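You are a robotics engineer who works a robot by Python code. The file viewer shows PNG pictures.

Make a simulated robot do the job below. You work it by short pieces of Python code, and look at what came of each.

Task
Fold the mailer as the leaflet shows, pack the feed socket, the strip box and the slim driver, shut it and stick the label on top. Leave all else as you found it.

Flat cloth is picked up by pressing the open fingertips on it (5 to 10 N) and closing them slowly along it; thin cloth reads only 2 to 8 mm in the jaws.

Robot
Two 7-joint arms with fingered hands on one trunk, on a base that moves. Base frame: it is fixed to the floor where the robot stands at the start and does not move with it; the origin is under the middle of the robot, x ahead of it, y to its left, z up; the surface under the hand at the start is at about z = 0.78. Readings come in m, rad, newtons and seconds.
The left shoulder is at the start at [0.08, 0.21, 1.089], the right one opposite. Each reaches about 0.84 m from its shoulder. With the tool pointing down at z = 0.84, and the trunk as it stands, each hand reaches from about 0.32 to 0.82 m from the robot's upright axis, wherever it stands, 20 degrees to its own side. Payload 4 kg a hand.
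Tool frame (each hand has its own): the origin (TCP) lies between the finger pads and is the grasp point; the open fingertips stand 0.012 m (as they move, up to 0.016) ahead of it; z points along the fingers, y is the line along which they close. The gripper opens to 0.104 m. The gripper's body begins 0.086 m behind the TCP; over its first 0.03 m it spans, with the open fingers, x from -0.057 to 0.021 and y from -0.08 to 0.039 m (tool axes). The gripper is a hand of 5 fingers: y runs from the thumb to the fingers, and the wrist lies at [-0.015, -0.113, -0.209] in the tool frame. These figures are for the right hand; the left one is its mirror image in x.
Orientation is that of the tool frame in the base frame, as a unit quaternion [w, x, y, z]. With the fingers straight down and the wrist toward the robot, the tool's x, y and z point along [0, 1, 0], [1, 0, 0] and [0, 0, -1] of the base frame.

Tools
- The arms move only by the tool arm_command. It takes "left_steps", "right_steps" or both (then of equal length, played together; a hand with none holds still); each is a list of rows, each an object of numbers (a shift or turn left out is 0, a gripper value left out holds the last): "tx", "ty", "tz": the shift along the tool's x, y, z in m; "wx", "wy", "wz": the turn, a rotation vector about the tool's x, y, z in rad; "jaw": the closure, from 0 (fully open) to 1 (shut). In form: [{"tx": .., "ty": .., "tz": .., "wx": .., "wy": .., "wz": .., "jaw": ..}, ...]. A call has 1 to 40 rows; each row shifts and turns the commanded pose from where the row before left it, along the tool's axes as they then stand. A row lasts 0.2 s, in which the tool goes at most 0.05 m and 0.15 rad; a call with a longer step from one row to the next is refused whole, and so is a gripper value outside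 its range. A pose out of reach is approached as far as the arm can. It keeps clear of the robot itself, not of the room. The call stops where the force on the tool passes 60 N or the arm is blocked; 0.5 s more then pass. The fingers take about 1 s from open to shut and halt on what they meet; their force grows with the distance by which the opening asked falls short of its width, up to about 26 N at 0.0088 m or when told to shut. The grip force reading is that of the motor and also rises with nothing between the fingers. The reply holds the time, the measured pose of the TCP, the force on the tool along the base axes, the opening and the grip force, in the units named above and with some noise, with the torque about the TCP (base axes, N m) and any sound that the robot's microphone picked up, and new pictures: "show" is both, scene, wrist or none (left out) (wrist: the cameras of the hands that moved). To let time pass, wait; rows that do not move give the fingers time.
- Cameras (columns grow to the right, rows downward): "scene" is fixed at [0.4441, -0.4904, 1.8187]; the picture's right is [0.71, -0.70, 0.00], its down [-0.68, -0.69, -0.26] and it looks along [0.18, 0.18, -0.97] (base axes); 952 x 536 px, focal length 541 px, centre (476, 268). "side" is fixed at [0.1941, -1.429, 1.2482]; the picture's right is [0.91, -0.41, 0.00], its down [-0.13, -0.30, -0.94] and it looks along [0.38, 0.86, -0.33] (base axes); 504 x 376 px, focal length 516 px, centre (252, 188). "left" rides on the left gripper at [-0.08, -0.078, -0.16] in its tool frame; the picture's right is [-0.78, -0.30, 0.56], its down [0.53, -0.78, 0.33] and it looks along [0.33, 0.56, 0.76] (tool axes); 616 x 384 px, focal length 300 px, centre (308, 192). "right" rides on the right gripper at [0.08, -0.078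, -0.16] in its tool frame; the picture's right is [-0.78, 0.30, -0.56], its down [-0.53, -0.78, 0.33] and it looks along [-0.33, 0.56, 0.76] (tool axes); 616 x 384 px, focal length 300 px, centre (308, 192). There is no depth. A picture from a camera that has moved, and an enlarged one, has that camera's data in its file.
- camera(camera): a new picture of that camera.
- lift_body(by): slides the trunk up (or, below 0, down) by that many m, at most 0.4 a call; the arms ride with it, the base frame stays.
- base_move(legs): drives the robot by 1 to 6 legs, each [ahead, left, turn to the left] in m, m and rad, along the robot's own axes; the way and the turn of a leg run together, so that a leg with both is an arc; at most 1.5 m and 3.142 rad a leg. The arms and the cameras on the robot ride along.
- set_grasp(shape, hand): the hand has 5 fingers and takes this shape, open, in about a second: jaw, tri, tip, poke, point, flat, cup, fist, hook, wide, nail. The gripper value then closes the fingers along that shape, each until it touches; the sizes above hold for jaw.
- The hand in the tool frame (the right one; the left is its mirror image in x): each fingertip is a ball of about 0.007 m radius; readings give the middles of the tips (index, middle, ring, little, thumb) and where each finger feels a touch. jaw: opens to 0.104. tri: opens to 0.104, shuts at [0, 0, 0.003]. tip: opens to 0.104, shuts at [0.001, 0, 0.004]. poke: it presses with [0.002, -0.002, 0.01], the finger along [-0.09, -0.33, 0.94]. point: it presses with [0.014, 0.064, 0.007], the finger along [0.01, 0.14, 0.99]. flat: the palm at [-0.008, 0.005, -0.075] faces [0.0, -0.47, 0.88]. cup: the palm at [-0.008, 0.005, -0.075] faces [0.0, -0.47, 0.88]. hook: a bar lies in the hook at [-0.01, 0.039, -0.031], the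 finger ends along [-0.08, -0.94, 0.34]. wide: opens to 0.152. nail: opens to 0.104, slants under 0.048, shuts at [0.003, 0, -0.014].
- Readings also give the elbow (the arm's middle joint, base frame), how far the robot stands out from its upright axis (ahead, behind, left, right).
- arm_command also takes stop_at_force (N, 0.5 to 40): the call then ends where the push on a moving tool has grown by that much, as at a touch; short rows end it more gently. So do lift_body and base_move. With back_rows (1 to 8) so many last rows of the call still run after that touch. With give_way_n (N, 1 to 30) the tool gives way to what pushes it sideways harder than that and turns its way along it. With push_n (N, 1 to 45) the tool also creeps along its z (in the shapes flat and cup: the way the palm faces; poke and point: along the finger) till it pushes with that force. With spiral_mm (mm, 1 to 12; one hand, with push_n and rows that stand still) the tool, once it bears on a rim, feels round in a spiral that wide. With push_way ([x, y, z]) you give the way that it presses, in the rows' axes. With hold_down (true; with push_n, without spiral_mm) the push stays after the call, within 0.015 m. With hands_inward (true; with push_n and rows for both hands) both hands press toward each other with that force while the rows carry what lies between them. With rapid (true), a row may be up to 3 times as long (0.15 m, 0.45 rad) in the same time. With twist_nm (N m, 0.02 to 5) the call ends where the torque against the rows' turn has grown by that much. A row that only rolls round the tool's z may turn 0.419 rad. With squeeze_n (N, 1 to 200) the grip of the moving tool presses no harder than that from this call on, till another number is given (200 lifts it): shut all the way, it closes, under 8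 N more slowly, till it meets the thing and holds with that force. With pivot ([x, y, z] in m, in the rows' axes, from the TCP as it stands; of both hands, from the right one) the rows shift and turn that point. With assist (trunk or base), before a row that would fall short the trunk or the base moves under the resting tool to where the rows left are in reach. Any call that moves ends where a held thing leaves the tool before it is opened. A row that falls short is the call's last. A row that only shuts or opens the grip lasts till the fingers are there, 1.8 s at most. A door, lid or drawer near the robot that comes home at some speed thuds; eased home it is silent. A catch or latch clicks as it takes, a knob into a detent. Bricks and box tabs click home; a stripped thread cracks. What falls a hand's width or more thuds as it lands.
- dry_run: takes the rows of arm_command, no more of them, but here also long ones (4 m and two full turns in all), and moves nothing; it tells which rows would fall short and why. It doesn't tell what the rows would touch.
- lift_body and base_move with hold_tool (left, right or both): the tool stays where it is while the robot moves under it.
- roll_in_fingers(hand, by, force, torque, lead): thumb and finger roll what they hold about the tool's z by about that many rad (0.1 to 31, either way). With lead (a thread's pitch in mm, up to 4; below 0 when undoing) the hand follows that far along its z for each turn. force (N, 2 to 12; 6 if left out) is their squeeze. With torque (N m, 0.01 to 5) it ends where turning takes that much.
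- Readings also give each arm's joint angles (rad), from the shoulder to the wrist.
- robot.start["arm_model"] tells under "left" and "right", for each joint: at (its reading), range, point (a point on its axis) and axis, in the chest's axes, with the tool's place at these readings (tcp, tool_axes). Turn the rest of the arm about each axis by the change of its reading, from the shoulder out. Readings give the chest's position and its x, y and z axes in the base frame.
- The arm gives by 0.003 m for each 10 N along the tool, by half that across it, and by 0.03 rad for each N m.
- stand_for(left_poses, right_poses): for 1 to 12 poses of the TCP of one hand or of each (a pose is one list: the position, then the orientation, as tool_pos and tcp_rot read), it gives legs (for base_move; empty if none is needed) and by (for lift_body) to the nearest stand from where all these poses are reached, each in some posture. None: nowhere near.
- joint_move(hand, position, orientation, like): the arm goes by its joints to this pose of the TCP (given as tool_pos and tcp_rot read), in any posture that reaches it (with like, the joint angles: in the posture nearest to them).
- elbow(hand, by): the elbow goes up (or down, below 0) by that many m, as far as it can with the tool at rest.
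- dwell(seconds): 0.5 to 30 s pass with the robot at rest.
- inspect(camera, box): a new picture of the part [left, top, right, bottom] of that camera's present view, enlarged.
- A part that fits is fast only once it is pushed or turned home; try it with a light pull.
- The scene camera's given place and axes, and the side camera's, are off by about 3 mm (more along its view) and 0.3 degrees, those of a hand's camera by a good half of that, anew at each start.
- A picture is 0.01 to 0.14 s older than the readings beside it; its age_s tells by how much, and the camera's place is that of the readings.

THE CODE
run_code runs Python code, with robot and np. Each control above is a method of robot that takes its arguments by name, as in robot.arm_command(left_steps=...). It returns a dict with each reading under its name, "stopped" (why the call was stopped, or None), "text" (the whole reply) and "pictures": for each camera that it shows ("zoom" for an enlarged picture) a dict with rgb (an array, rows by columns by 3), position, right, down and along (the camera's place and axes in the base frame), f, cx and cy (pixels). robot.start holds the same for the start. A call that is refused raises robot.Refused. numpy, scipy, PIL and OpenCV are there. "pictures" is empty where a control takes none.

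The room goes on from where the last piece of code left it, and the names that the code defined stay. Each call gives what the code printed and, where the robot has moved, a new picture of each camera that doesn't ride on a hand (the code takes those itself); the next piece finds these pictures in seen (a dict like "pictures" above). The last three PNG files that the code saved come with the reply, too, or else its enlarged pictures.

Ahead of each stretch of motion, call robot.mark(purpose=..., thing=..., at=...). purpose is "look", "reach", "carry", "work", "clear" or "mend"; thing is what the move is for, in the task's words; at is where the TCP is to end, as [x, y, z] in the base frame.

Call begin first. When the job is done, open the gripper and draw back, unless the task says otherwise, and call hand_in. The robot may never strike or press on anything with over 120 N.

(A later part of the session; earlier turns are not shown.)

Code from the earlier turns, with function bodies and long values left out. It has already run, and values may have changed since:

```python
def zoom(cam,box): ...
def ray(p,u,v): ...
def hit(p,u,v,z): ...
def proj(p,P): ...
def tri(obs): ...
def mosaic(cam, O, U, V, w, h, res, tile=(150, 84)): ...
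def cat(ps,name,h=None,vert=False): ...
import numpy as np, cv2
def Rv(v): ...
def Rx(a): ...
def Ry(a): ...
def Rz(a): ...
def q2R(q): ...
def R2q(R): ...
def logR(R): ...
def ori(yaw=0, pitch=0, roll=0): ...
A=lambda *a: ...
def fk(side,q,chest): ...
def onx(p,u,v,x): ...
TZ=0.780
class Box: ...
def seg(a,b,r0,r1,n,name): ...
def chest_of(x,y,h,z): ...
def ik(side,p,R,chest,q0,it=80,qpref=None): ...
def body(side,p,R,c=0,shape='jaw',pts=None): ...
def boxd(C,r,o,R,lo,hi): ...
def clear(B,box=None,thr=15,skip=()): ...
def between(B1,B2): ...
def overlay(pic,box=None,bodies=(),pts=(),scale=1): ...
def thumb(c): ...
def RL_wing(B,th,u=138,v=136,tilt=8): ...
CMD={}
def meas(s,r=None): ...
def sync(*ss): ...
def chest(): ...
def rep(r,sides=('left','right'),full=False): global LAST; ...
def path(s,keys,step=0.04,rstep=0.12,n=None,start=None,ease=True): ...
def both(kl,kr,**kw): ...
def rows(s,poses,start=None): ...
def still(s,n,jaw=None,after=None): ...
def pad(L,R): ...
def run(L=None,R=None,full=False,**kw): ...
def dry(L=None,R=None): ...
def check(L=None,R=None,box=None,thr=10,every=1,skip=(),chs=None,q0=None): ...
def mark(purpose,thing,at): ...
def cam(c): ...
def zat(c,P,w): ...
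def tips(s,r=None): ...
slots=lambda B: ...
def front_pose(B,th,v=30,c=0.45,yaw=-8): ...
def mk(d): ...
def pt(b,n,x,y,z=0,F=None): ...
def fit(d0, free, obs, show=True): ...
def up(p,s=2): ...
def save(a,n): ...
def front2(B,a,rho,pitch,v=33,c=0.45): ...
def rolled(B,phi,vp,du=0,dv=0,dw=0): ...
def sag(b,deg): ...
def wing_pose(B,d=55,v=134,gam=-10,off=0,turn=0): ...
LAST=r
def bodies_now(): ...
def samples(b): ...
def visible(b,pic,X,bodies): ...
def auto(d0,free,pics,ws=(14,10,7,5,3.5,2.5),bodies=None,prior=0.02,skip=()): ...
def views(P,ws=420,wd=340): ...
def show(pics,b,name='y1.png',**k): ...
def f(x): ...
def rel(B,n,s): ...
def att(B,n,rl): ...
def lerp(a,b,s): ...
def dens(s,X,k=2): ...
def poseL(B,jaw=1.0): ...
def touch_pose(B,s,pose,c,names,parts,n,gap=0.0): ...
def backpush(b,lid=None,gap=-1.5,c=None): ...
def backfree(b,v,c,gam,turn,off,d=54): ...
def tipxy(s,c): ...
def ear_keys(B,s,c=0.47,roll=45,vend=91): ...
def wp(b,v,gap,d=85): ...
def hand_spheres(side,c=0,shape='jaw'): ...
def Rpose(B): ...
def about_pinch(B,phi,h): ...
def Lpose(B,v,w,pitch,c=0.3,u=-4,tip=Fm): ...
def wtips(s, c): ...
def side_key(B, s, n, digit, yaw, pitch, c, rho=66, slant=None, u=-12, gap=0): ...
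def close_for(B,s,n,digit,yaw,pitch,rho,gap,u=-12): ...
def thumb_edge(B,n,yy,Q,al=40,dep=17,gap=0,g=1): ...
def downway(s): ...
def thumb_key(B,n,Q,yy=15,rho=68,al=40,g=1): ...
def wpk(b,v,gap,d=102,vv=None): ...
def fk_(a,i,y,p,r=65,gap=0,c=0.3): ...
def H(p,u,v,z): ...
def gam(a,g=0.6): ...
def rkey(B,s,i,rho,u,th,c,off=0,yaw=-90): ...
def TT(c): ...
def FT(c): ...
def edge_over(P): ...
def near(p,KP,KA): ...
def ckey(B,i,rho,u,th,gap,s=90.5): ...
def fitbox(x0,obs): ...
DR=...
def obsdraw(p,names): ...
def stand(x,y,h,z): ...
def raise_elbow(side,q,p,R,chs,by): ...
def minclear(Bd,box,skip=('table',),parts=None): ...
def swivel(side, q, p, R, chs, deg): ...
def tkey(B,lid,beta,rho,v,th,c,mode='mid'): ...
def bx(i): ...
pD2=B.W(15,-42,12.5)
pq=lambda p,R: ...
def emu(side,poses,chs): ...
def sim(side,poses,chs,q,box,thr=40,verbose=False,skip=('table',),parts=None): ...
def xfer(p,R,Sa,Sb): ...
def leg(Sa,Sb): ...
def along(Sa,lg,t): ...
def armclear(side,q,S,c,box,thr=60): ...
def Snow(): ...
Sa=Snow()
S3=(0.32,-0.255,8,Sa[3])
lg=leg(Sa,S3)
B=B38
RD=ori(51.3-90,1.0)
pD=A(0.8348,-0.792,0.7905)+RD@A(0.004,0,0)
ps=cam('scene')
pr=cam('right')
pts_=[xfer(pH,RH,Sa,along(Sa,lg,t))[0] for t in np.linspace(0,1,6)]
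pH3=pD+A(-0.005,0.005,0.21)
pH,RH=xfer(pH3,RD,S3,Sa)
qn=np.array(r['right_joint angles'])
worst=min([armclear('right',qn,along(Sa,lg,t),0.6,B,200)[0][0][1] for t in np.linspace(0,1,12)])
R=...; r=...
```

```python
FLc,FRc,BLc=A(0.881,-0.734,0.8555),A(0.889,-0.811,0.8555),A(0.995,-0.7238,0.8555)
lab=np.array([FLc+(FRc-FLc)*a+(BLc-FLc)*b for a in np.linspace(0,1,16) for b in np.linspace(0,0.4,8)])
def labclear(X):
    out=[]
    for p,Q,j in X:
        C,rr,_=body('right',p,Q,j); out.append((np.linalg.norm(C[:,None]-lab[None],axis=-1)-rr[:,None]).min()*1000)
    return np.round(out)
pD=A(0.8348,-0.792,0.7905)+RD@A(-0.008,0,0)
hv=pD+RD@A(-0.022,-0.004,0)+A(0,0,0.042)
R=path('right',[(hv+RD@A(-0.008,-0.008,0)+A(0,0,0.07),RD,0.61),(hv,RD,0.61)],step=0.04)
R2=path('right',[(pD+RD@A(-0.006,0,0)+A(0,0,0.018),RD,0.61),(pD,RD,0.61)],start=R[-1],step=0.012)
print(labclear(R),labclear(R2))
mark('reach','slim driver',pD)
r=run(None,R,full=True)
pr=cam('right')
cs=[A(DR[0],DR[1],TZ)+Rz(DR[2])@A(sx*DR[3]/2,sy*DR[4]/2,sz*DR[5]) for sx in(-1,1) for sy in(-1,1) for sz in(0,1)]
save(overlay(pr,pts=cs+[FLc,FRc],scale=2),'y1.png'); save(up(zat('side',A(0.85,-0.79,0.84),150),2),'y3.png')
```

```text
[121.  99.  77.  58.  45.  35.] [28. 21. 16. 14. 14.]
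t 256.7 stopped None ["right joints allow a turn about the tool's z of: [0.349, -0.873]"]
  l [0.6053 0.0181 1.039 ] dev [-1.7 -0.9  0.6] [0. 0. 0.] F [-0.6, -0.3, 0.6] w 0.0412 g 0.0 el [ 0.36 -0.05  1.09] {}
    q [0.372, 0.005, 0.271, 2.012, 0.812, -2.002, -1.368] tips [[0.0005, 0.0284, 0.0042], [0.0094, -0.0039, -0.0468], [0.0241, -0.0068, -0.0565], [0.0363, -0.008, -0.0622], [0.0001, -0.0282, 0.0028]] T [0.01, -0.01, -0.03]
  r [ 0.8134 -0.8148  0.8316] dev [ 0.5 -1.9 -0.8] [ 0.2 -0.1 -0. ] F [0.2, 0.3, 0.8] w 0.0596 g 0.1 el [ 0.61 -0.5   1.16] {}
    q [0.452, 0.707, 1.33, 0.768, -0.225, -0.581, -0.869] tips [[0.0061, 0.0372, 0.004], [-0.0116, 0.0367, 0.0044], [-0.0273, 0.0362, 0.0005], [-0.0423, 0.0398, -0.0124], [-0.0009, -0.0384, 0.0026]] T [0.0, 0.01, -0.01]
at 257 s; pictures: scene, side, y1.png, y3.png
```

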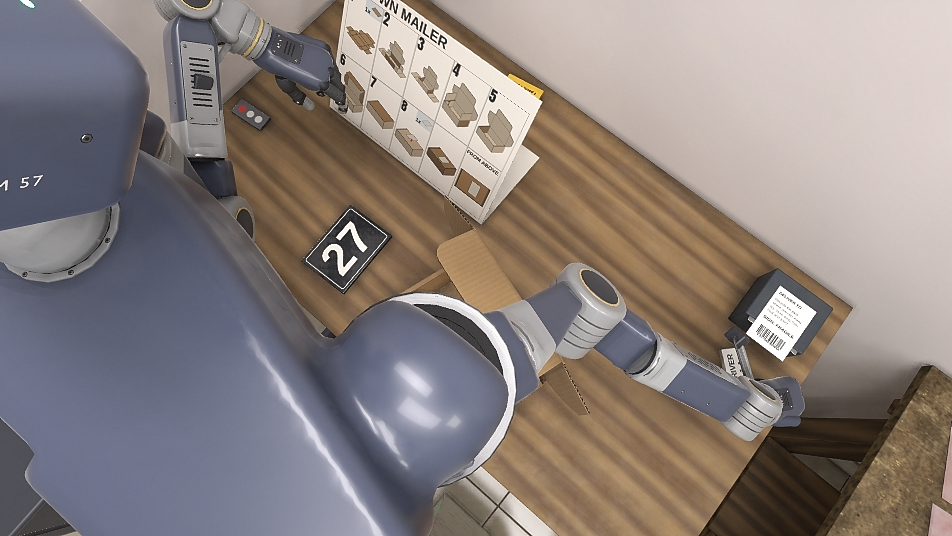

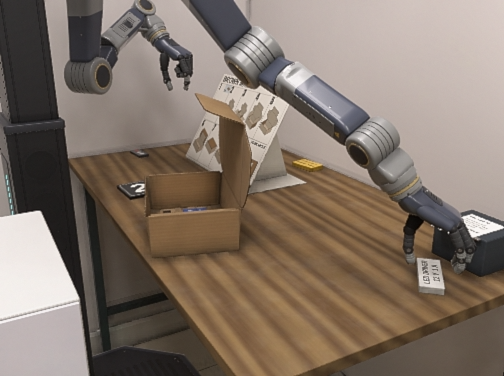

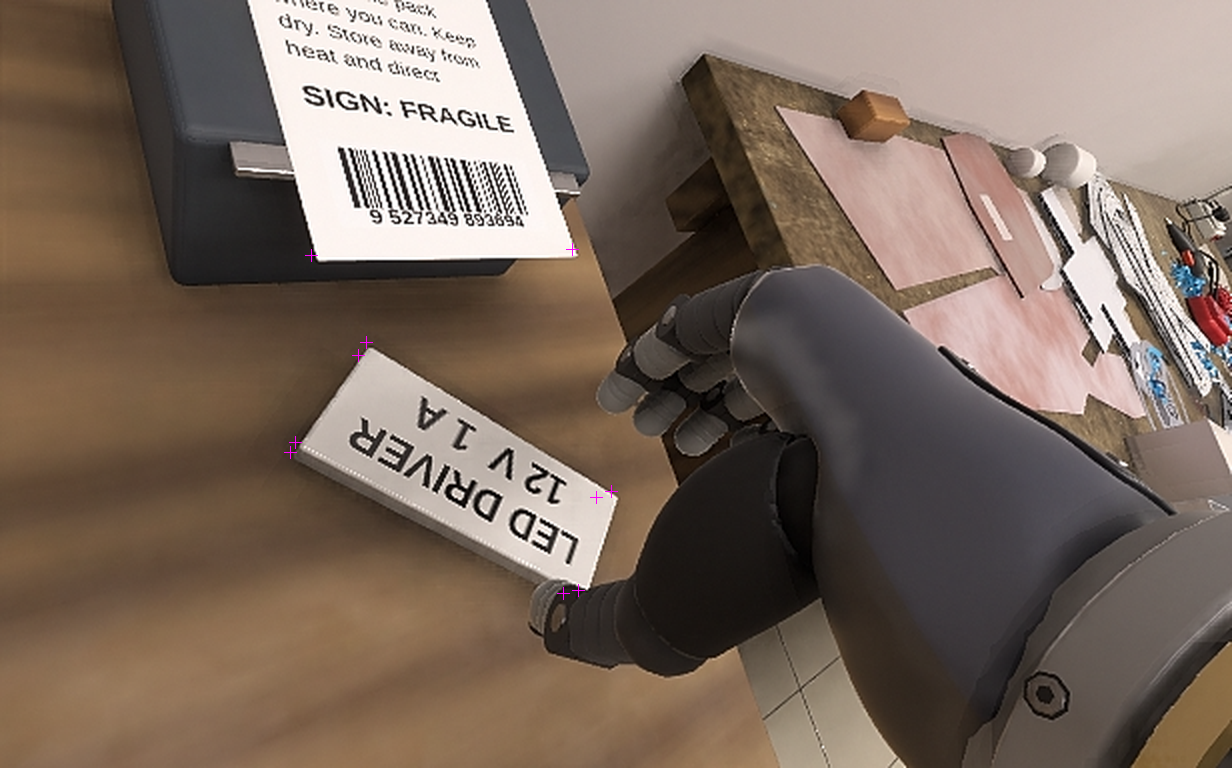

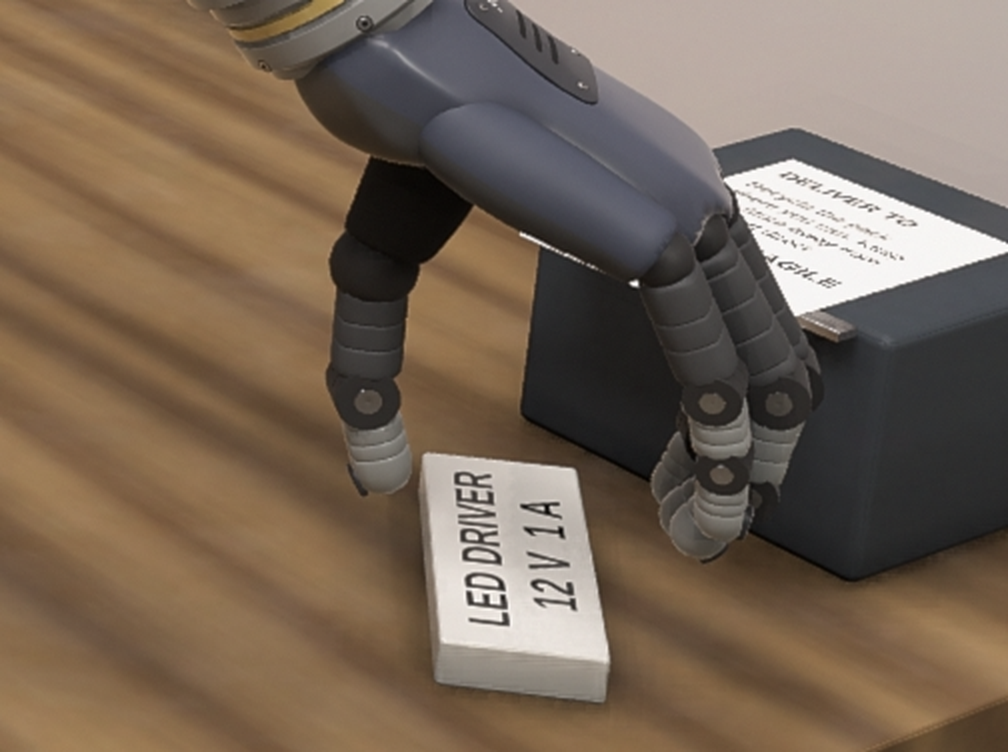

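```python
prL=pr; zlab=zat('right',A(0.90,-0.77,0.855),260)
for nm,u,v in[('FL',316,261),('FR',578,257),('bar front L',237,173),('bar front R',580,192),('bar back L',230,143)]: print(nm,H(pr,u/2,v/2,0.8555).round(4))
print('disp bottom',H(pr,178/2,286/2,0.78).round(4),H(pr,508/2,273/2,0.78).round(4))
DR3=fitbox(DR,[(pr,s,u/2,v/2) for s,u,v in[((1,1,1),299,447),((1,-1,1),371,347),((-1,-1,1),619,496),((-1,1,1),587,592),((1,1,0),294,457)]])
pD=A(0.7*DR3[0]+0.3*0.8348,0.7*DR3[1]+0.3*-0.792,0.7905)+RD@A(-0.008,0,0)
R=path('right',[(pD+RD@A(-0.008,0,0)+A(0,0,0.022),RD,0.61),(pD+A(0,0,0.010),RD,0.61)],step=0.014)
print(labclear(R))
r=run(None,R)
if not r['stopped']:
    r=run(None,path('right',[(pD+A(0,0,0.0003),RD,0.61)],n=3,ease=False),stop_at_force=3.5,full=True)
    if r['stopped']: sync('right')
    r=run(None,still('right',2,jaw=1.0),squeeze_n=13,full=True)
save(up(zlab,2),'y1.png'); save(up(zat('side',A(0.84,-0.80,0.81),100),2),'y3.png')
```

```text
FL [ 0.8796 -0.7348  0.8555]
FR [ 0.8864 -0.8125  0.8555]
bar front L [ 0.9017 -0.7209  0.8555]
bar front R [ 0.9119 -0.821   0.8555]
bar back L [ 0.9098 -0.7203  0.8555]
disp bottom [ 0.9115 -0.7114  0.78  ] [ 0.9228 -0.8325  0.78  ]
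[ 8.32800e-01 -7.93700e-01  5.18024e+01  1.10700e-01  4.13000e-02
  1.31000e-02] [0.6 0.5 0.4 0.6 0.1]
[29. 22. 17. 14.]
t 257.9 stopped None ["right joints allow a turn about the tool's z of: [0.175, -0.698]"]
  l [0.6055 0.0178 1.0391] dev [-1.5 -1.2  0.7] [0. 0. 0.] F [0.2, -0.2, -0.7] w 0.0412 g 0.1 el [ 0.36 -0.05  1.09] {}
  r [ 0.8286 -0.801   0.8004] dev [ 0.2 -1.6 -0.1] [-0.1 -0.1 -0.1] F [-0.8, 0.6, -0.5] w 0.0596 g 0.1 el [ 0.61 -0.5   1.16] {}
t 259.2 stopped stopped in row 3 (right hand): the force on the tool changed by as much as was asked; the commanded pose now lies on the row's line, as far along as the tool got ["right joints allow a turn about the tool's z of: [0.175, -0.524]", "stopped in row 3 (right hand): the force on the tool changed by as much as was asked; the commanded pose now lies on the row's line, as far along as the tool got"]
  l [0.6056 0.0178 1.039 ] dev [-1.4 -1.2  0.6] [0. 0. 0.] F [0.6, 0.0, 0.2] w 0.0412 g 0.1 el [ 0.36 -0.05  1.09] {}
    q [0.372, 0.005, 0.271, 2.012, 0.812, -2.002, -1.367] tips [[0.0005, 0.0284, 0.0042], [0.0094, -0.0039, -0.0468], [0.0241, -0.0068, -0.0565], [0.0363, -0.008, -0.0622], [0.0001, -0.0282, 0.0028]] T [0.0, 0.0, -0.03]
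  r [ 0.8292 -0.8017  0.7929] dev [ 0.8 -2.3  2.1] [-0.1  0.1 -0.1] F [-0.2, 0.3, 1.0] w 0.0595 g 0.0 el [ 0.61 -0.51  1.16] {}
    q [0.55, 0.714, 1.299, 0.524, -0.279, -0.398, -0.84] tips [[0.0061, 0.0372, 0.004], [-0.0116, 0.0367, 0.0044], [-0.0273, 0.0362, 0.0005], [-0.0423, 0.0398, -0.0124], [-0.0009, -0.0384, 0.0026]] T [0.0, 0.05, -0.02]
t 261.1 stopped None ["right joints allow a turn about the tool's z of: [0.175, -0.524]"]
  l [0.6055 0.0179 1.039 ] dev [-1.5 -1.1  0.6] [0. 0. 0.] F [0.5, -0.7, -0.6] w 0.0412 g 0.0 el [ 0.36 -0.05  1.09] {'left_mean force': [-0.1, 0.03, -0.24]}
    q [0.372, 0.005, 0.271, 2.012, 0.812, -2.002, -1.367] tips [[0.0005, 0.0284, 0.0042], [0.0094, -0.0039, -0.0468], [0.0241, -0.0068, -0.0565], [0.0363, -0.008, -0.0622], [0.0001, -0.0282, 0.0028]] T [0.01, 0.0, -0.01]
  r [ 0.8291 -0.8002  0.7922] dev [-0.1  1.5 -0.7] [0. 0. 0.] F [0.4, 0.1, 1.2] w 0.0343 g 13.1 el [ 0.61 -0.51  1.16] {'right_mean force': [-0.24, -0.06, 0.74], 'right_touch': [[0.0057, 0.0184, 0.0042], [-0.0107, 0.0184, 0.0041], [-0.0275, 0.0164, -0.0009], None, [0.0014, -0.0248, 0.004]]}
    q [0.548, 0.712, 1.299, 0.529, -0.276, -0.4, -0.841] tips [[0.0071, 0.0229, 0.0039], [-0.0111, 0.0232, 0.0043], [-0.0282, 0.0219, -0.0001], [-0.0434, 0.0182, -0.0125], [0.0015, -0.0284, 0.0032]] T [-0.02, 0.0, -0.01]
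at 261 s; pictures: scene, side, y1.png, y3.png
```

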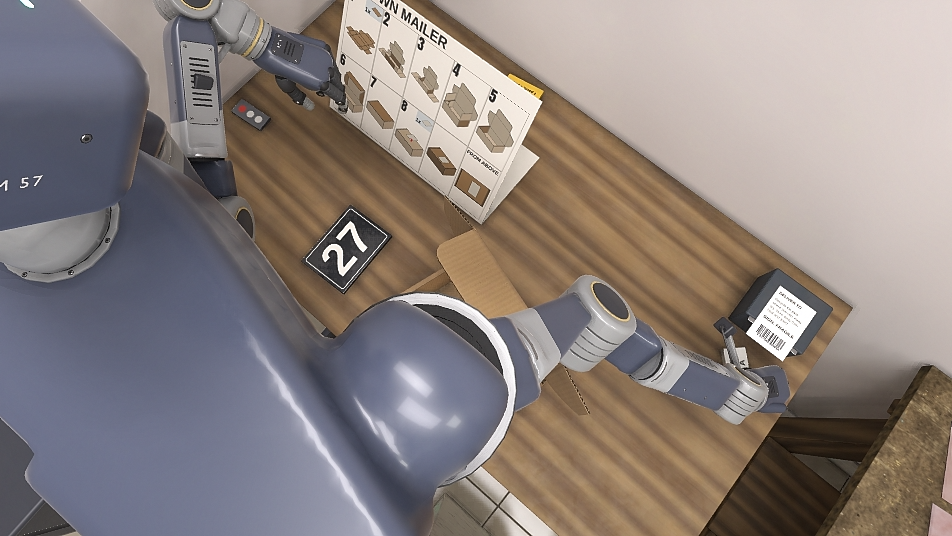

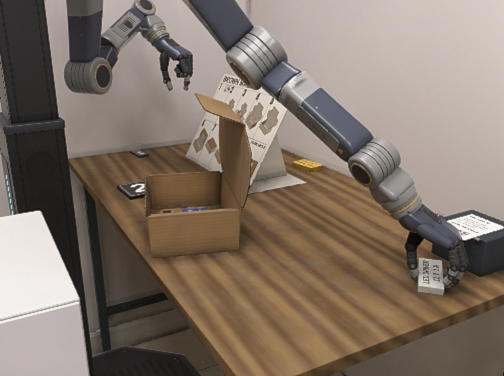

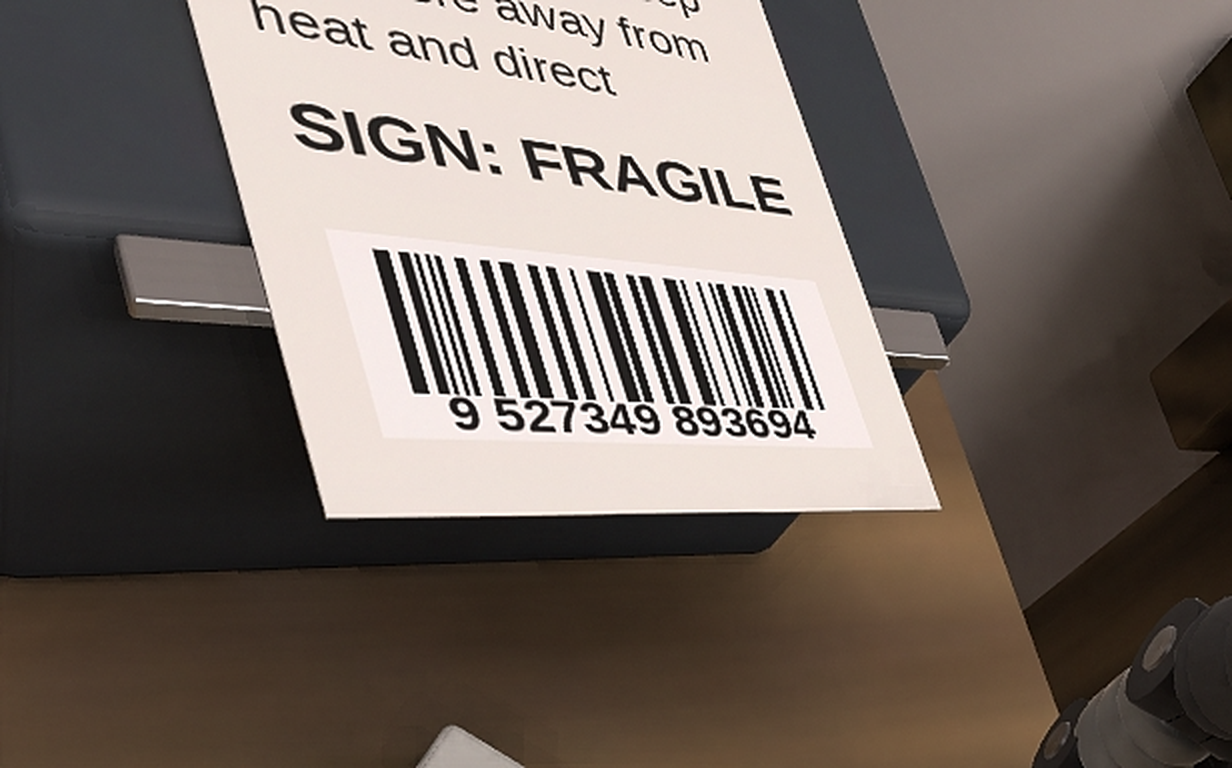

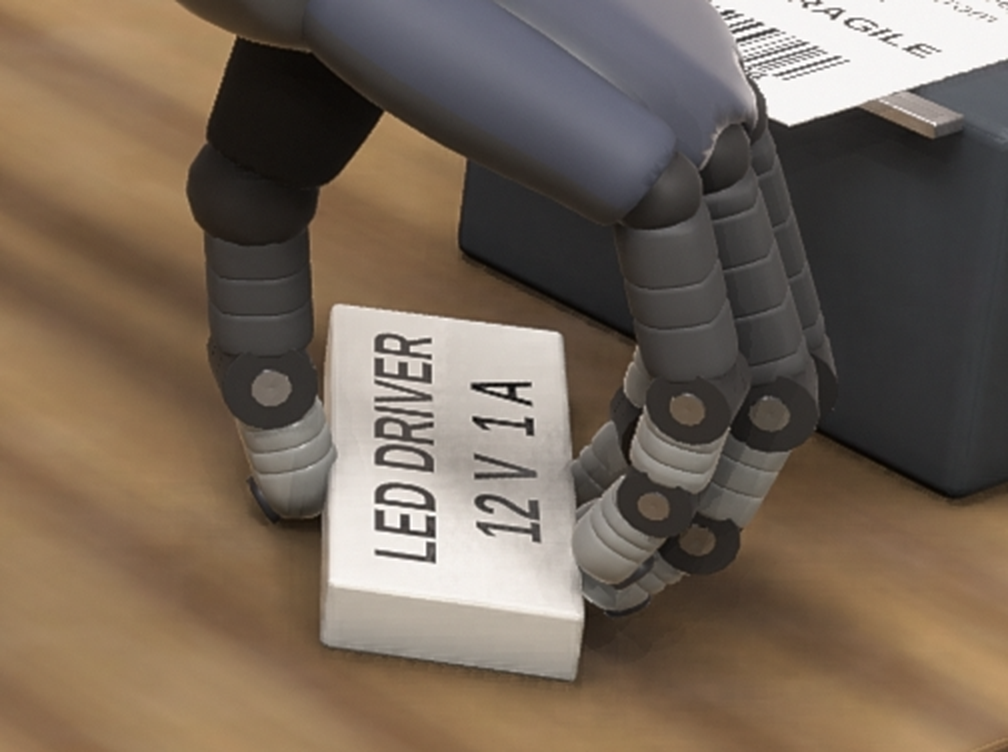

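```python
p0,R0c=CMD['right']; Sa=Snow(); S0=(0.06,-0.27,-14,Sa[3]); lg=leg(Sa,S0)
pU=A(0.805,-0.78,1.0)
R=path('right',[(p0+A(-0.006,-0.003,0.014),R0c,1.0),(p0+A(-0.035,-0.008,0.05),R0c,1.0),(pU,R0c,1.0)],step=0.032)
RR=[(p,Q,0.72) for p,Q,_ in R]; print(labclear(RR))
q=sim('right',RR,chest(),np.array(LAST['right_joint angles']),B,thr=60)
mark('carry','slim driver',pD2)
r=run(None,R,full=True)
qn=np.array(r['right_joint angles']); qL=np.array(r['left_joint angles'])
worst=min([armclear('right',qn,along(Sa,lg,t),0.72,B,200)[0][0][::-1] for t in np.linspace(0,1,12)]); print('worst',worst,min([armclear('left',qL,along(Sa,lg,t),0.6,B,300)[0][0][::-1] for t in np.linspace(0,1,12)]))
if worst[0]>35 and not r['stopped'] and r['right_gripper_width']>0.025:
    r=robot.base_move(legs=[lg]); rep(r,full=True); sync(); print(r['robot x, y, heading'])
save(up(cam('right'),2),'y1.png')
```

```text
[ 25.  47.  59.  68.  82. 103. 125. 145.]
  n 8 err 0.0001 margin 0.63 (0, 4) q [ 0.11  0.77  1.33  1.44 -0.35 -1.1  -0.68] el [ 0.63 -0.43  1.17] [('fing-disp', (47, 0)), ('fore-lid', (53, 1)), ('fore-tuck', (53, 1)), ('upper-tuck', (55, 1)), ('fore-wR', (58, 1)), ('upper-lid', (60, 1))]
t 263.2 stopped None ["right joints allow a turn about the tool's z of: [2.269, -2.094]"]
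  l [0.6055 0.0179 1.039 ] dev [-1.5 -1.1  0.6] [0. 0. 0.] F [0.8, 0.3, -0.5] w 0.0412 g 0.2 el [ 0.36 -0.05  1.09] {}
    q [0.372, 0.005, 0.271, 2.014, 0.812, -2.002, -1.367] tips [[0.0005, 0.0284, 0.0042], [0.0094, -0.0039, -0.0468], [0.0241, -0.0068, -0.0565], [0.0363, -0.008, -0.0622], [0.0001, -0.0282, 0.0028]] T [0.01, 0.01, 0.03]
  r [ 0.8034 -0.7792  0.9999] dev [-1.6  0.8 -0.1] [ 0.  -0.1 -0.1] F [0.2, 0.0, -0.4] w 0.0333 g 12.7 el [ 0.63 -0.43  1.17] {'right_touch': [[0.0052, 0.0179, 0.0046], [-0.0115, 0.0178, 0.0042], [-0.0281, 0.0177, 0.0007], None, [-0.0003, -0.0248, 0.0031]]}
    q [0.112, 0.756, 1.318, 1.45, -0.33, -1.112, -0.675] tips [[0.0071, 0.0229, 0.0039], [-0.0111, 0.0232, 0.0043], [-0.0282, 0.0219, -0.0001], [-0.0434, 0.0182, -0.0125], [-0.0001, -0.0288, 0.0027]] T [0.0, -0.01, -0.02]
worst (48, 'upper-tuck') (143, 'fing-leafback')
t 265.7 stopped None 
  l [ 0.4316 -0.122   1.0399] dev [-175.4 -141.     1.5] [ -0.1  -0.1 -22.1] F [0.2, 0.0, -0.8] w 0.0412 g 0.0 el [ 0.17 -0.09  1.09] {}
    q [0.372, 0.005, 0.271, 2.012, 0.812, -2.002, -1.367] tips [[0.0005, 0.0284, 0.0042], [0.0094, -0.0039, -0.0468], [0.0241, -0.0068, -0.0565], [0.0363, -0.008, -0.0622], [0.0001, -0.0282, 0.0028]] T [0.02, 0.01, 0.0]
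  r [ 0.3154 -0.9348  0.999 ] dev [-489.6 -154.8   -1. ] [ -0.1  -0.2 -22.1] F [0.2, -0.1, -0.3] w 0.033 g 13.1 el [ 0.28 -0.54  1.17] {'right_touch': [[0.0057, 0.0183, 0.0036], [-0.0112, 0.0179, 0.004], [-0.0272, 0.0181, 0.0003], None, [-0.0012, -0.0241, 0.0032]]}
    q [0.112, 0.756, 1.318, 1.45, -0.33, -1.112, -0.675] tips [[0.0058, 0.0221, 0.0042], [-0.0111, 0.0232, 0.0043], [-0.0267, 0.023, 0.0004], [-0.0434, 0.0182, -0.0125], [-0.001, -0.0292, 0.0025]] T [-0.01, -0.01, -0.01]
[0.061, -0.2679, -0.249]
at 266 s; pictures: scene, side, y1.png
```

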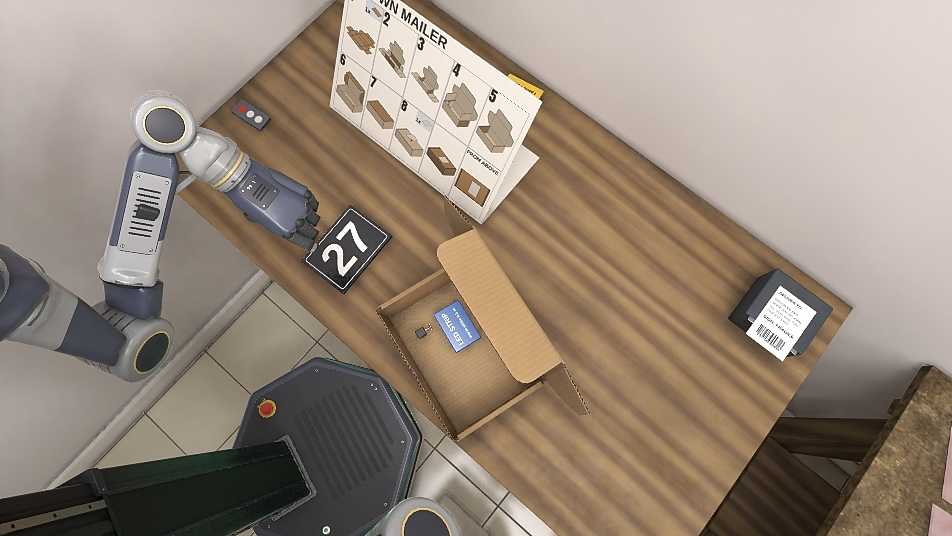

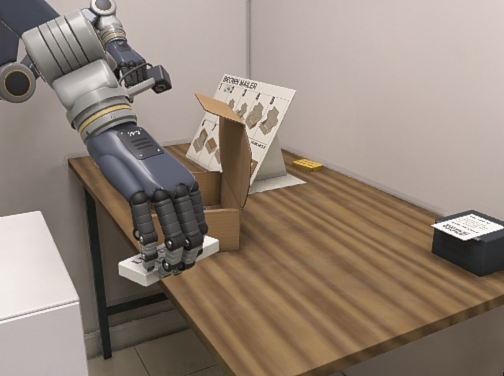

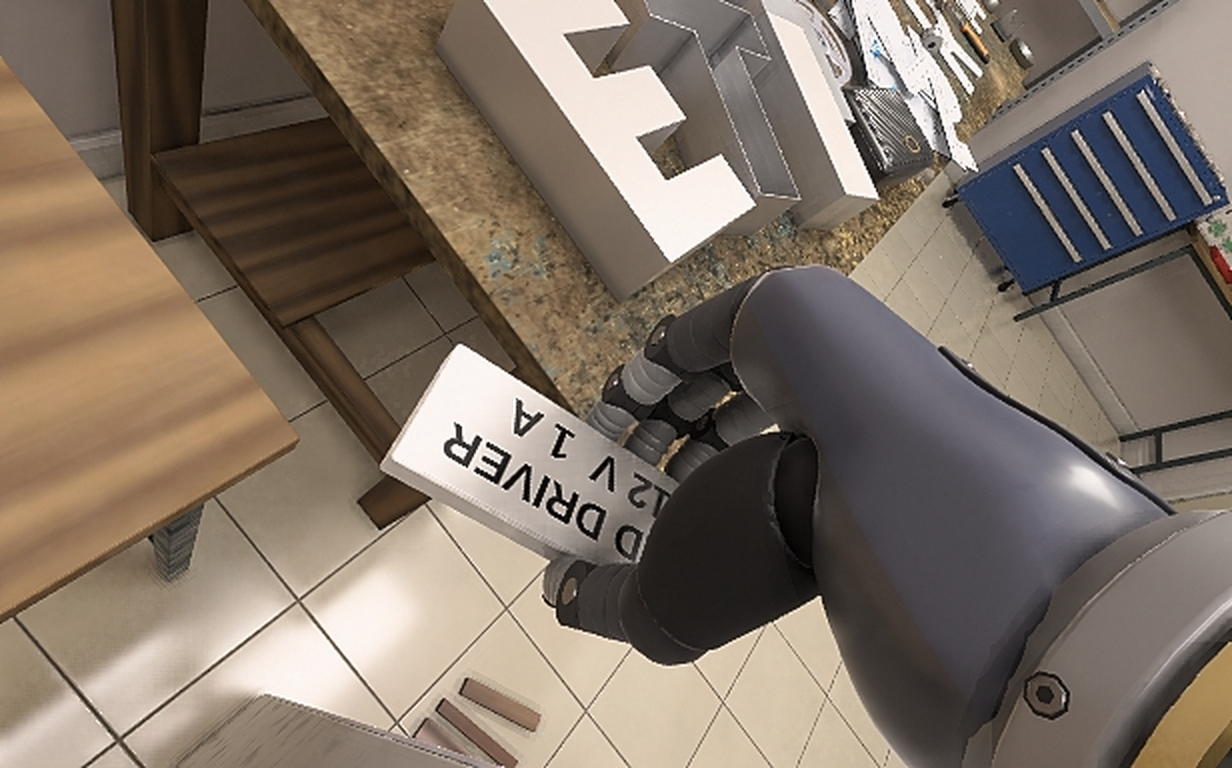

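```python
zi=zat('scene',B.W(0,0,40),260)
sc=np.array([B.L(H(zi,u,v,0.7935))[:2] for u,v in[(376,147),(467,93),(551,230),(459,287)]]); print(sc.round(0))
def polyd(P,Q):
    def sd(p,Q):
        e=np.roll(Q,-1,0)-Q; d=p-Q; t=np.clip((d*e).sum(1)/(e*e).sum(1),0,1); return np.linalg.norm(d-t[:,None]*e,axis=1).min()
    return min(min(sd(p,Q) for p in P),min(sd(q,P) for q in Q))
for yaw,cu,cv in[(-52,8,-55),(-45,2,-54),(-35,-5,-52),(-25,-12,-48),(-60,8,-52)]:
    Rq=B.R@ori(yaw,1); pt_=B.W(cu,cv,12.5)-Rq@A(0.009,-0.003,0)
    P=np.array([B.L(pt_+Rq@A(x,y,0.005))[:2] for x,y in[(-0.046,-0.024),(0.064,-0.024),(0.064,0.018),(-0.046,0.018)]])
    print(yaw,'to strip',round(polyd(P,sc)),'u',P[:,0].min().round(),P[:,0].max().round(),'v',P[:,1].min().round(),clear(body('right',pt_,Rq,0.66),B,25,('table',)))
```

```text
[[-11.  87.]
 [ 45.  87.]
 [ 44.   2.]
 [-12.   2.]]
-52 to strip 7 u -48.0 64.0 v -105.0 {'thumb-base': 1, 'fing-base': 2, 'fing-eBR': 3, 'palm-eFR': 17, 'fing-eFR': 9, 'palm-sR': 13, 'fing-sR': 8, 'palm-pR': 5, 'fing-pR': 5, 'palm-iR': 4, 'fing-iR': -1}
-45 to strip 2 u -52.0 56.0 v -108.0 {'thumb-base': 1, 'fing-base': 2, 'fing-eBR': 5, 'palm-eFR': 15, 'fing-eFR': 8, 'palm-sR': 11, 'fing-sR': 8, 'palm-pR': 3, 'fing-pR': 4, 'palm-iR': 2, 'fing-iR': -1}
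-35 to strip 3 u -54.0 44.0 v -109.0 {'thumb-base': 1, 'fing-base': 2, 'palm-eBR': 24, 'fing-eBR': 9, 'palm-eFR': 15, 'fing-eFR': 8, 'palm-sR': 11, 'fing-sR': 9, 'palm-pR': 2, 'fing-pR': 3, 'palm-iR': 1, 'fing-iR': -1}
-25 to strip 0 u -54.0 30.0 v -107.0 {'thumb-base': 1, 'fing-base': 2, 'palm-front': 24, 'palm-eBR': 24, 'fing-eBR': 11, 'palm-eFR': 18, 'fing-eFR': 13, 'palm-sR': 13, 'fing-sR': 13, 'palm-pR': 5, 'fing-pR': 5, 'palm-iR': 4, 'fing-iR': 4}
-60 to strip 8 u -50.0 66.0 v -98.0 {'thumb-base': 1, 'fing-base': 2, 'fing-eBR': 8, 'palm-eFR': 22, 'fing-eFR': 13, 'palm-sR': 21, 'fing-sR': 11, 'palm-pR': 12, 'fing-pR': 12, 'palm-iR': 11, 'fing-iR': 2}
at 266 s; pictures: 815_zoom.png
```

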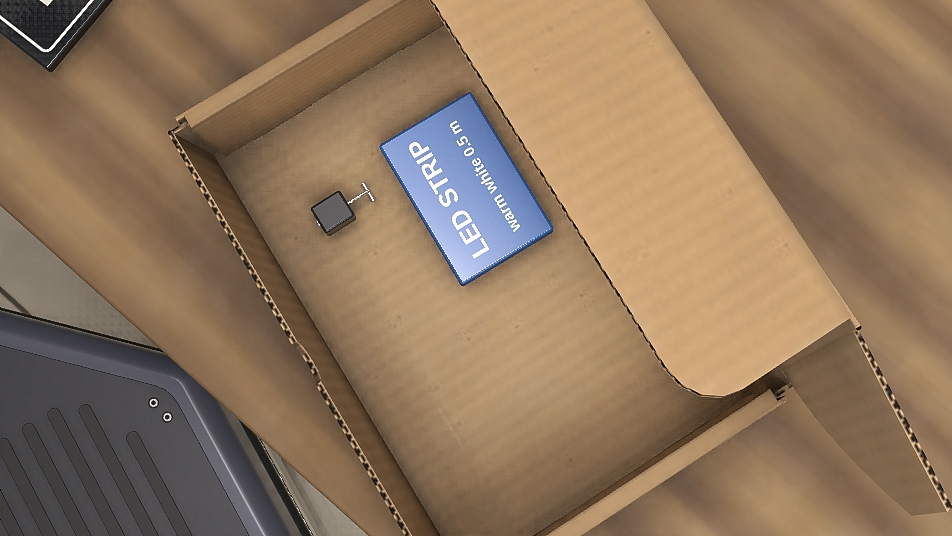

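```python
for yaw,cu,cv in[(-68,-2,-45),(-72,-5,-42),(-78,-8,-38),(-72,-12,-41)]:
    Rq=B.R@ori(yaw,1); pt_=B.W(cu,cv,12.5)-Rq@A(0.009,-0.003,0)
    P=np.array([B.L(pt_+Rq@A(x,y,0.005))[:2] for x,y in[(-0.046,-0.024),(0.064,-0.024),(0.064,0.018),(-0.046,0.018)]])
    print(yaw,'to strip',round(polyd(P,sc)),'u',P[:,0].min().round(),P[:,0].max().round(),'v',P[:,1].min().round(),B.L(pt_).round(),clear(body('right',pt_,Rq,0.66),B,25,('table','base')))
Rq=B.R@ori(-70,1); pD2=B.W(-6,-43,12.5)-Rq@A(0.009,-0.003,0); u0,v0,_=B.L(pD2)
R=path('right',[(B.W(-75,-300,185),B.R@ori(-50,1),1.0),(B.W(-45,-120,135),B.R@ori(-50,1),1.0),(B.W(-32,v0-2,105),B.R@ori(-52,1),1.0),(B.W(u0-8,v0,60),B.R@ori(-63,1),1.0),(B.W(u0,v0,22),Rq,1.0)],step=0.04)
RR=[(p,Q,0.72) for p,Q,_ in R]
check(None,RR,B,thr=25); dry(None,R)
print([round(min(v.min() for k,v in B.dist(np.array([p+Q@A(x,y,0.011) for x in(-0.046,0,0.064) for y in(-0.024,0.018)]),np.zeros(6)).items() if k!='base')) for p,Q,_ in R])
```

```text
-68 to strip 7 u -61.0 57.0 v -85.0 [ -9. -51.  13.] {'fing-eBR': 22, 'fing-eFR': 19, 'fing-sR': 20, 'palm-pR': 24, 'fing-pR': 24, 'palm-iR': 23, 'fing-iR': 11}
-72 to strip 7 u -64.0 54.0 v -79.0 [-13. -48.  13.] {'fing-eFR': 23, 'fing-sR': 24, 'fing-iR': 15}
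-78 to strip 8 u -66.0 50.0 v -70.0 [-16. -43.  13.] {'palm-front': 24, 'fing-front': 24, 'fing-iR': 21}
-72 to strip 6 u -71.0 47.0 v -78.0 [-20. -47.  13.] {'palm-front': 22, 'fing-front': 24, 'fing-eFR': 24, 'fing-iR': 16}
n 19 hands (37, 'upper', 'upper', 12) q {'l': [0.37, 0.01, 0.27, 2.01, 0.81, -2.0, -1.36], 'r': [-1.16, 0.84, 1.81, 0.7, -2.01, -0.98, 1.94]}
{'r fing-pR': '16@17[13-18]', 'r cam-tuck': '22@15[15-15]', 'r fing-iR': '14@17[15-18]', 'r fing-eFR': '24@17[17-18]', 'r fing-sR': '24@17[17-18]', 'r thumb-table': '13@18[18-18]', 'r fing-table': '14@18[18-18]', 'r thumb-base': '11@18[18-18]', 'r fing-base': '11@18[18-18]'}
DRY every row is in reach
right fingertips at the last pose, as now bent (base frame): [[0.487, -0.459, 0.801], [0.47, -0.462, 0.802], [0.454, -0.464, 0.806], [0.438, -0.461, 0.817], [0.473, -0.409, 0.802]]
[315, 292, 267, 241, 215, 190, 166, 141, 111, 79, 57, 46, 34, 22, 13, 12, 15, 19, 23]
at 266 s; pictures: scene, side
```

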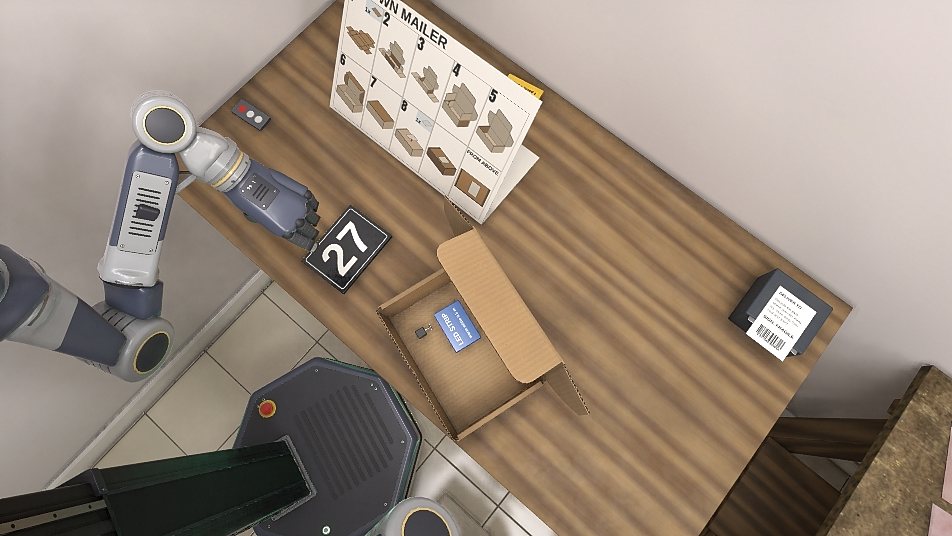

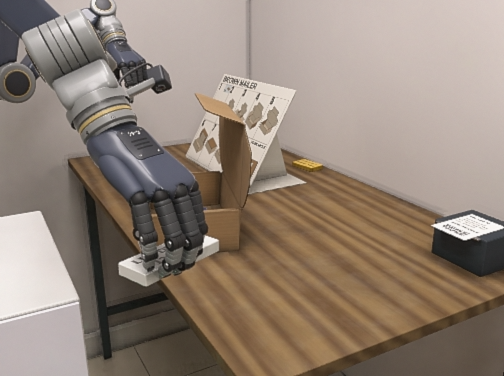

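```python
pJ=B.W(-55,-170,160); RJ=B.R@ori(-50,1)
qJ,a=swivel('right',A(-0.2,0.2,-0.1,1.5,-0.3,-1.4,1.0),pJ,RJ,chest(),15); print(qJ.round(2),a)
q0=np.array(LAST['right_joint angles'])
for t in np.linspace(0,1,8):
    p,Q,pts,_=fk('right',q0+(qJ-q0)*t,chest()); print(armclear('right',q0+(qJ-q0)*t,Snow(),0.72,B,70),'tilt',round(np.degrees(np.arccos(-Q[2,2]))))
keys=[(B.W(-38,-85,128),B.R@ori(-50,1),1.0),(B.W(-30,v0+2,100),B.R@ori(-53,1),1.0),(B.W(u0-7,v0+1,58),B.R@ori(-63,1),1.0),(B.W(u0,v0,22),Rq,1.0)]
R=path('right',keys,start=(pJ,RJ,1.0),step=0.03)
q=sim('right',[(p,Q,0.72) for p,Q,_ in R],chest(),qJ,B,thr=30)
```

```text
[-1.8  -0.19  1.23  1.75 -0.48 -1.58  1.41] 14.151199102312349
([], array([ 0.31, -0.93,  1.  ])) tilt 1
([], array([ 0.37, -0.84,  0.97])) tilt 7
([], array([ 0.39, -0.76,  0.94])) tilt 13
([], array([ 0.4 , -0.69,  0.93])) tilt 16
([('cam-tuck', 57)], array([ 0.4 , -0.64,  0.92])) tilt 16
([('cam-tuck', 35)], array([ 0.39, -0.6 ,  0.92])) tilt 13
([('cam-tuck', 44), ('thumb-sR', 60), ('thumb-pR', 60)], array([ 0.4 , -0.57,  0.93])) tilt 8
([('thumb-pR', 60), ('thumb-sR', 61), ('thumb-iR', 64)], array([ 0.41, -0.55,  0.94])) tilt 1
  n 9 err 0.0002 margin 0.17 (0, 1) q [-1.09  0.57  1.    0.7  -1.25 -1.24  1.92] el [ 0.18 -0.37  1.13] [('thumb-base', (11, 8)), ('fing-base', (11, 8)), ('fing-iR', (15, 7)), ('fing-pR', (18, 7)), ('cam-tuck', (22, 5)), ('fing-eFR', (24, 7)), ('fing-sR', (24, 7))]
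at 266 s; pictures: none, as the robot has not moved
```

```python
qJ,e,pts=ik('right',pJ,RJ,chest(),A(0.0,-0.1,-0.1,1.7,-0.3,-1.5,1.0),it=100); print(qJ.round(2),e,pts[3].round(2))
for t in np.linspace(0,1,8):
    p,Q,pts,_=fk('right',q0+(qJ-q0)*t,chest()); print(armclear('right',q0+(qJ-q0)*t,Snow(),0.72,B,70),'tilt',round(np.degrees(np.arccos(-Q[2,2]))))
q=sim('right',[(p,Q,0.72) for p,Q,_ in R],chest(),qJ,B,thr=30)
```

```text
[-0.14 -0.05 -0.25  1.75 -0.64 -1.48  1.24] 1.372818816237711e-05 [ 0.05 -0.49  1.09]
([], array([ 0.31, -0.93,  1.  ])) tilt 1
([], array([ 0.33, -0.92,  1.02])) tilt 3
([], array([ 0.36, -0.89,  1.02])) tilt 5
([], array([ 0.39, -0.84,  1.02])) tilt 6
([], array([ 0.42, -0.78,  1.01])) tilt 7
([], array([ 0.43, -0.71,  0.99])) tilt 6
([('cam-tuck', 44)], array([ 0.43, -0.63,  0.96])) tilt 4
([('thumb-pR', 60), ('thumb-sR', 61), ('thumb-iR', 64)], array([ 0.41, -0.55,  0.94])) tilt 1
  n 9 err 0.0 margin 0.41 (4, 6) q [-0.51  0.48 -0.36  0.7  -0.43 -1.47  2.13] el [ 0.21 -0.47  1.12] [('thumb-base', (11, 8)), ('fing-base', (11, 8)), ('fing-iR', (15, 7)), ('fing-pR', (18, 7)), ('cam-tuck', (22, 5)), ('fing-eFR', (24, 7)), ('fing-sR', (24, 7))]
at 266 s; pictures: none, as the robot has not moved
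```

```python
mark('carry','slim driver',pD2)
r=robot.joint_move(hand='right',position=[float(x) for x in pJ],orientation=R2q(RJ),like=[float(x) for x in qJ]); rep(r,full=True); sync()
if not r['stopped'] and r['right_gripper_width']>0.025:
    R=path('right',keys,step=0.03)
    r=run(None,R)
    if not r['stopped']:
        r=run(None,path('right',[(pD2-A(0,0,0.001),Rq,1.0)],n=3,ease=False),stop_at_force=3,full=True)
save(up(cam('right'),2),'y1.png')
```

```text
t 269.4 stopped None 
  l [ 0.433  -0.1214  1.0392] dev [ 1.4  0.6 -0.7] [0. 0. 0.] F [0.1, 0.6, 0.8] w 0.0412 g 0.2 el [ 0.17 -0.09  1.09] {}
    q [0.37, 0.007, 0.271, 2.012, 0.812, -2.002, -1.367] tips [[0.0005, 0.0284, 0.0042], [0.0094, -0.0039, -0.0468], [0.0241, -0.0068, -0.0565], [0.0363, -0.008, -0.0622], [0.0001, -0.0282, 0.0028]] T [0.01, 0.01, 0.01]
  r [ 0.4107 -0.5451  0.9429] dev [ 95.3 389.7 -56.1] [ 0.1  0.2 -1.9] F [-0.7, 0.1, -1.0] w 0.0325 g 13.1 el [ 0.05 -0.5   1.09] {'right_touch': [[0.0063, 0.0194, 0.0035], [-0.0108, 0.018, 0.004], [-0.0266, 0.0178, -0.0003], None, [0.0003, -0.0244, 0.0027]]}
    q [-0.356, -0.056, -0.054, 1.756, -0.635, -1.485, 1.246] tips [[0.0061, 0.0235, 0.0035], [-0.0111, 0.0232, 0.0043], [-0.0279, 0.0227, -0.0004], [-0.0434, 0.0182, -0.0125], [-0.0004, -0.0288, 0.0029]] T [-0.02, 0.0, 0.0]
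t 271.7 stopped None ["right joints allow a turn about the tool's z of: [0.698, -1.396]"]
  l [ 0.4334 -0.1209  1.039 ] dev [ 0.4  0.5 -0.2] [0. 0. 0.] F [-0.2, 0.1, -0.1] w 0.0412 g 0.1 el [ 0.17 -0.09  1.09] {}
  r [ 0.4787 -0.438   0.8028] dev [ 0.7 -0.6 -1.7] [ 0.1  0.1 -0.1] F [0.2, 0.8, -0.7] w 0.0325 g 13.1 el [ 0.2  -0.46  1.11] {'right_touch': [[0.0058, 0.0174, 0.0038], [-0.0095, 0.0179, 0.0044], [-0.0266, 0.0182, 0.0003], None, [0.0005, -0.0248, 0.004]]}
t 273.1 stopped stopped in row 3 (right hand): the force on the tool changed by as much as was asked; the commanded pose now lies on the row's line, as far along as the tool got ["right joints allow a turn about the tool's z of: [0.524, -1.396]", 'heard: click, click', "stopped in row 3 (right hand): the force on the tool changed by as much as was asked; the commanded pose now lies on the row's line, as far along as the tool got"]
  l [ 0.4334 -0.121   1.0391] dev [ 0.4  0.4 -0.1] [-0.   0.1 -0. ] F [-0.2, 0.2, 0.2] w 0.0412 g 0.0 el [ 0.17 -0.09  1.09] {}
    q [0.372, 0.007, 0.271, 2.012, 0.812, -2.002, -1.367] tips [[0.0005, 0.0284, 0.0042], [0.0094, -0.0039, -0.0468], [0.0241, -0.0068, -0.0565], [0.0363, -0.008, -0.0622], [0.0001, -0.0282, 0.0028]] T [0.02, -0.04, 0.0]
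  r [ 0.4788 -0.4379  0.7956] dev [ 0.8 -0.5  1.5] [ 0.1  0.1 -0.1] F [-0.2, 0.6, -0.1] w 0.0324 g 13.0 el [ 0.2  -0.45  1.11] {'right_touch': [[0.0053, 0.0181, 0.0032], [-0.0111, 0.018, 0.0042], [-0.0274, 0.0174, -0.0002], None, [0.0002, -0.0233, 0.0027]]}
    q [-0.607, 0.466, -0.157, 0.674, -0.546, -1.424, 2.105] tips [[0.0061, 0.0235, 0.0035], [-0.0102, 0.0228, 0.0046], [-0.0279, 0.0227, -0.0004], [-0.0434, 0.0182, -0.0125], [-0.0004, -0.0288, 0.0029]] T [-0.04, 0.01, 0.0]
at 273 s; pictures: scene, side, y1.png
```

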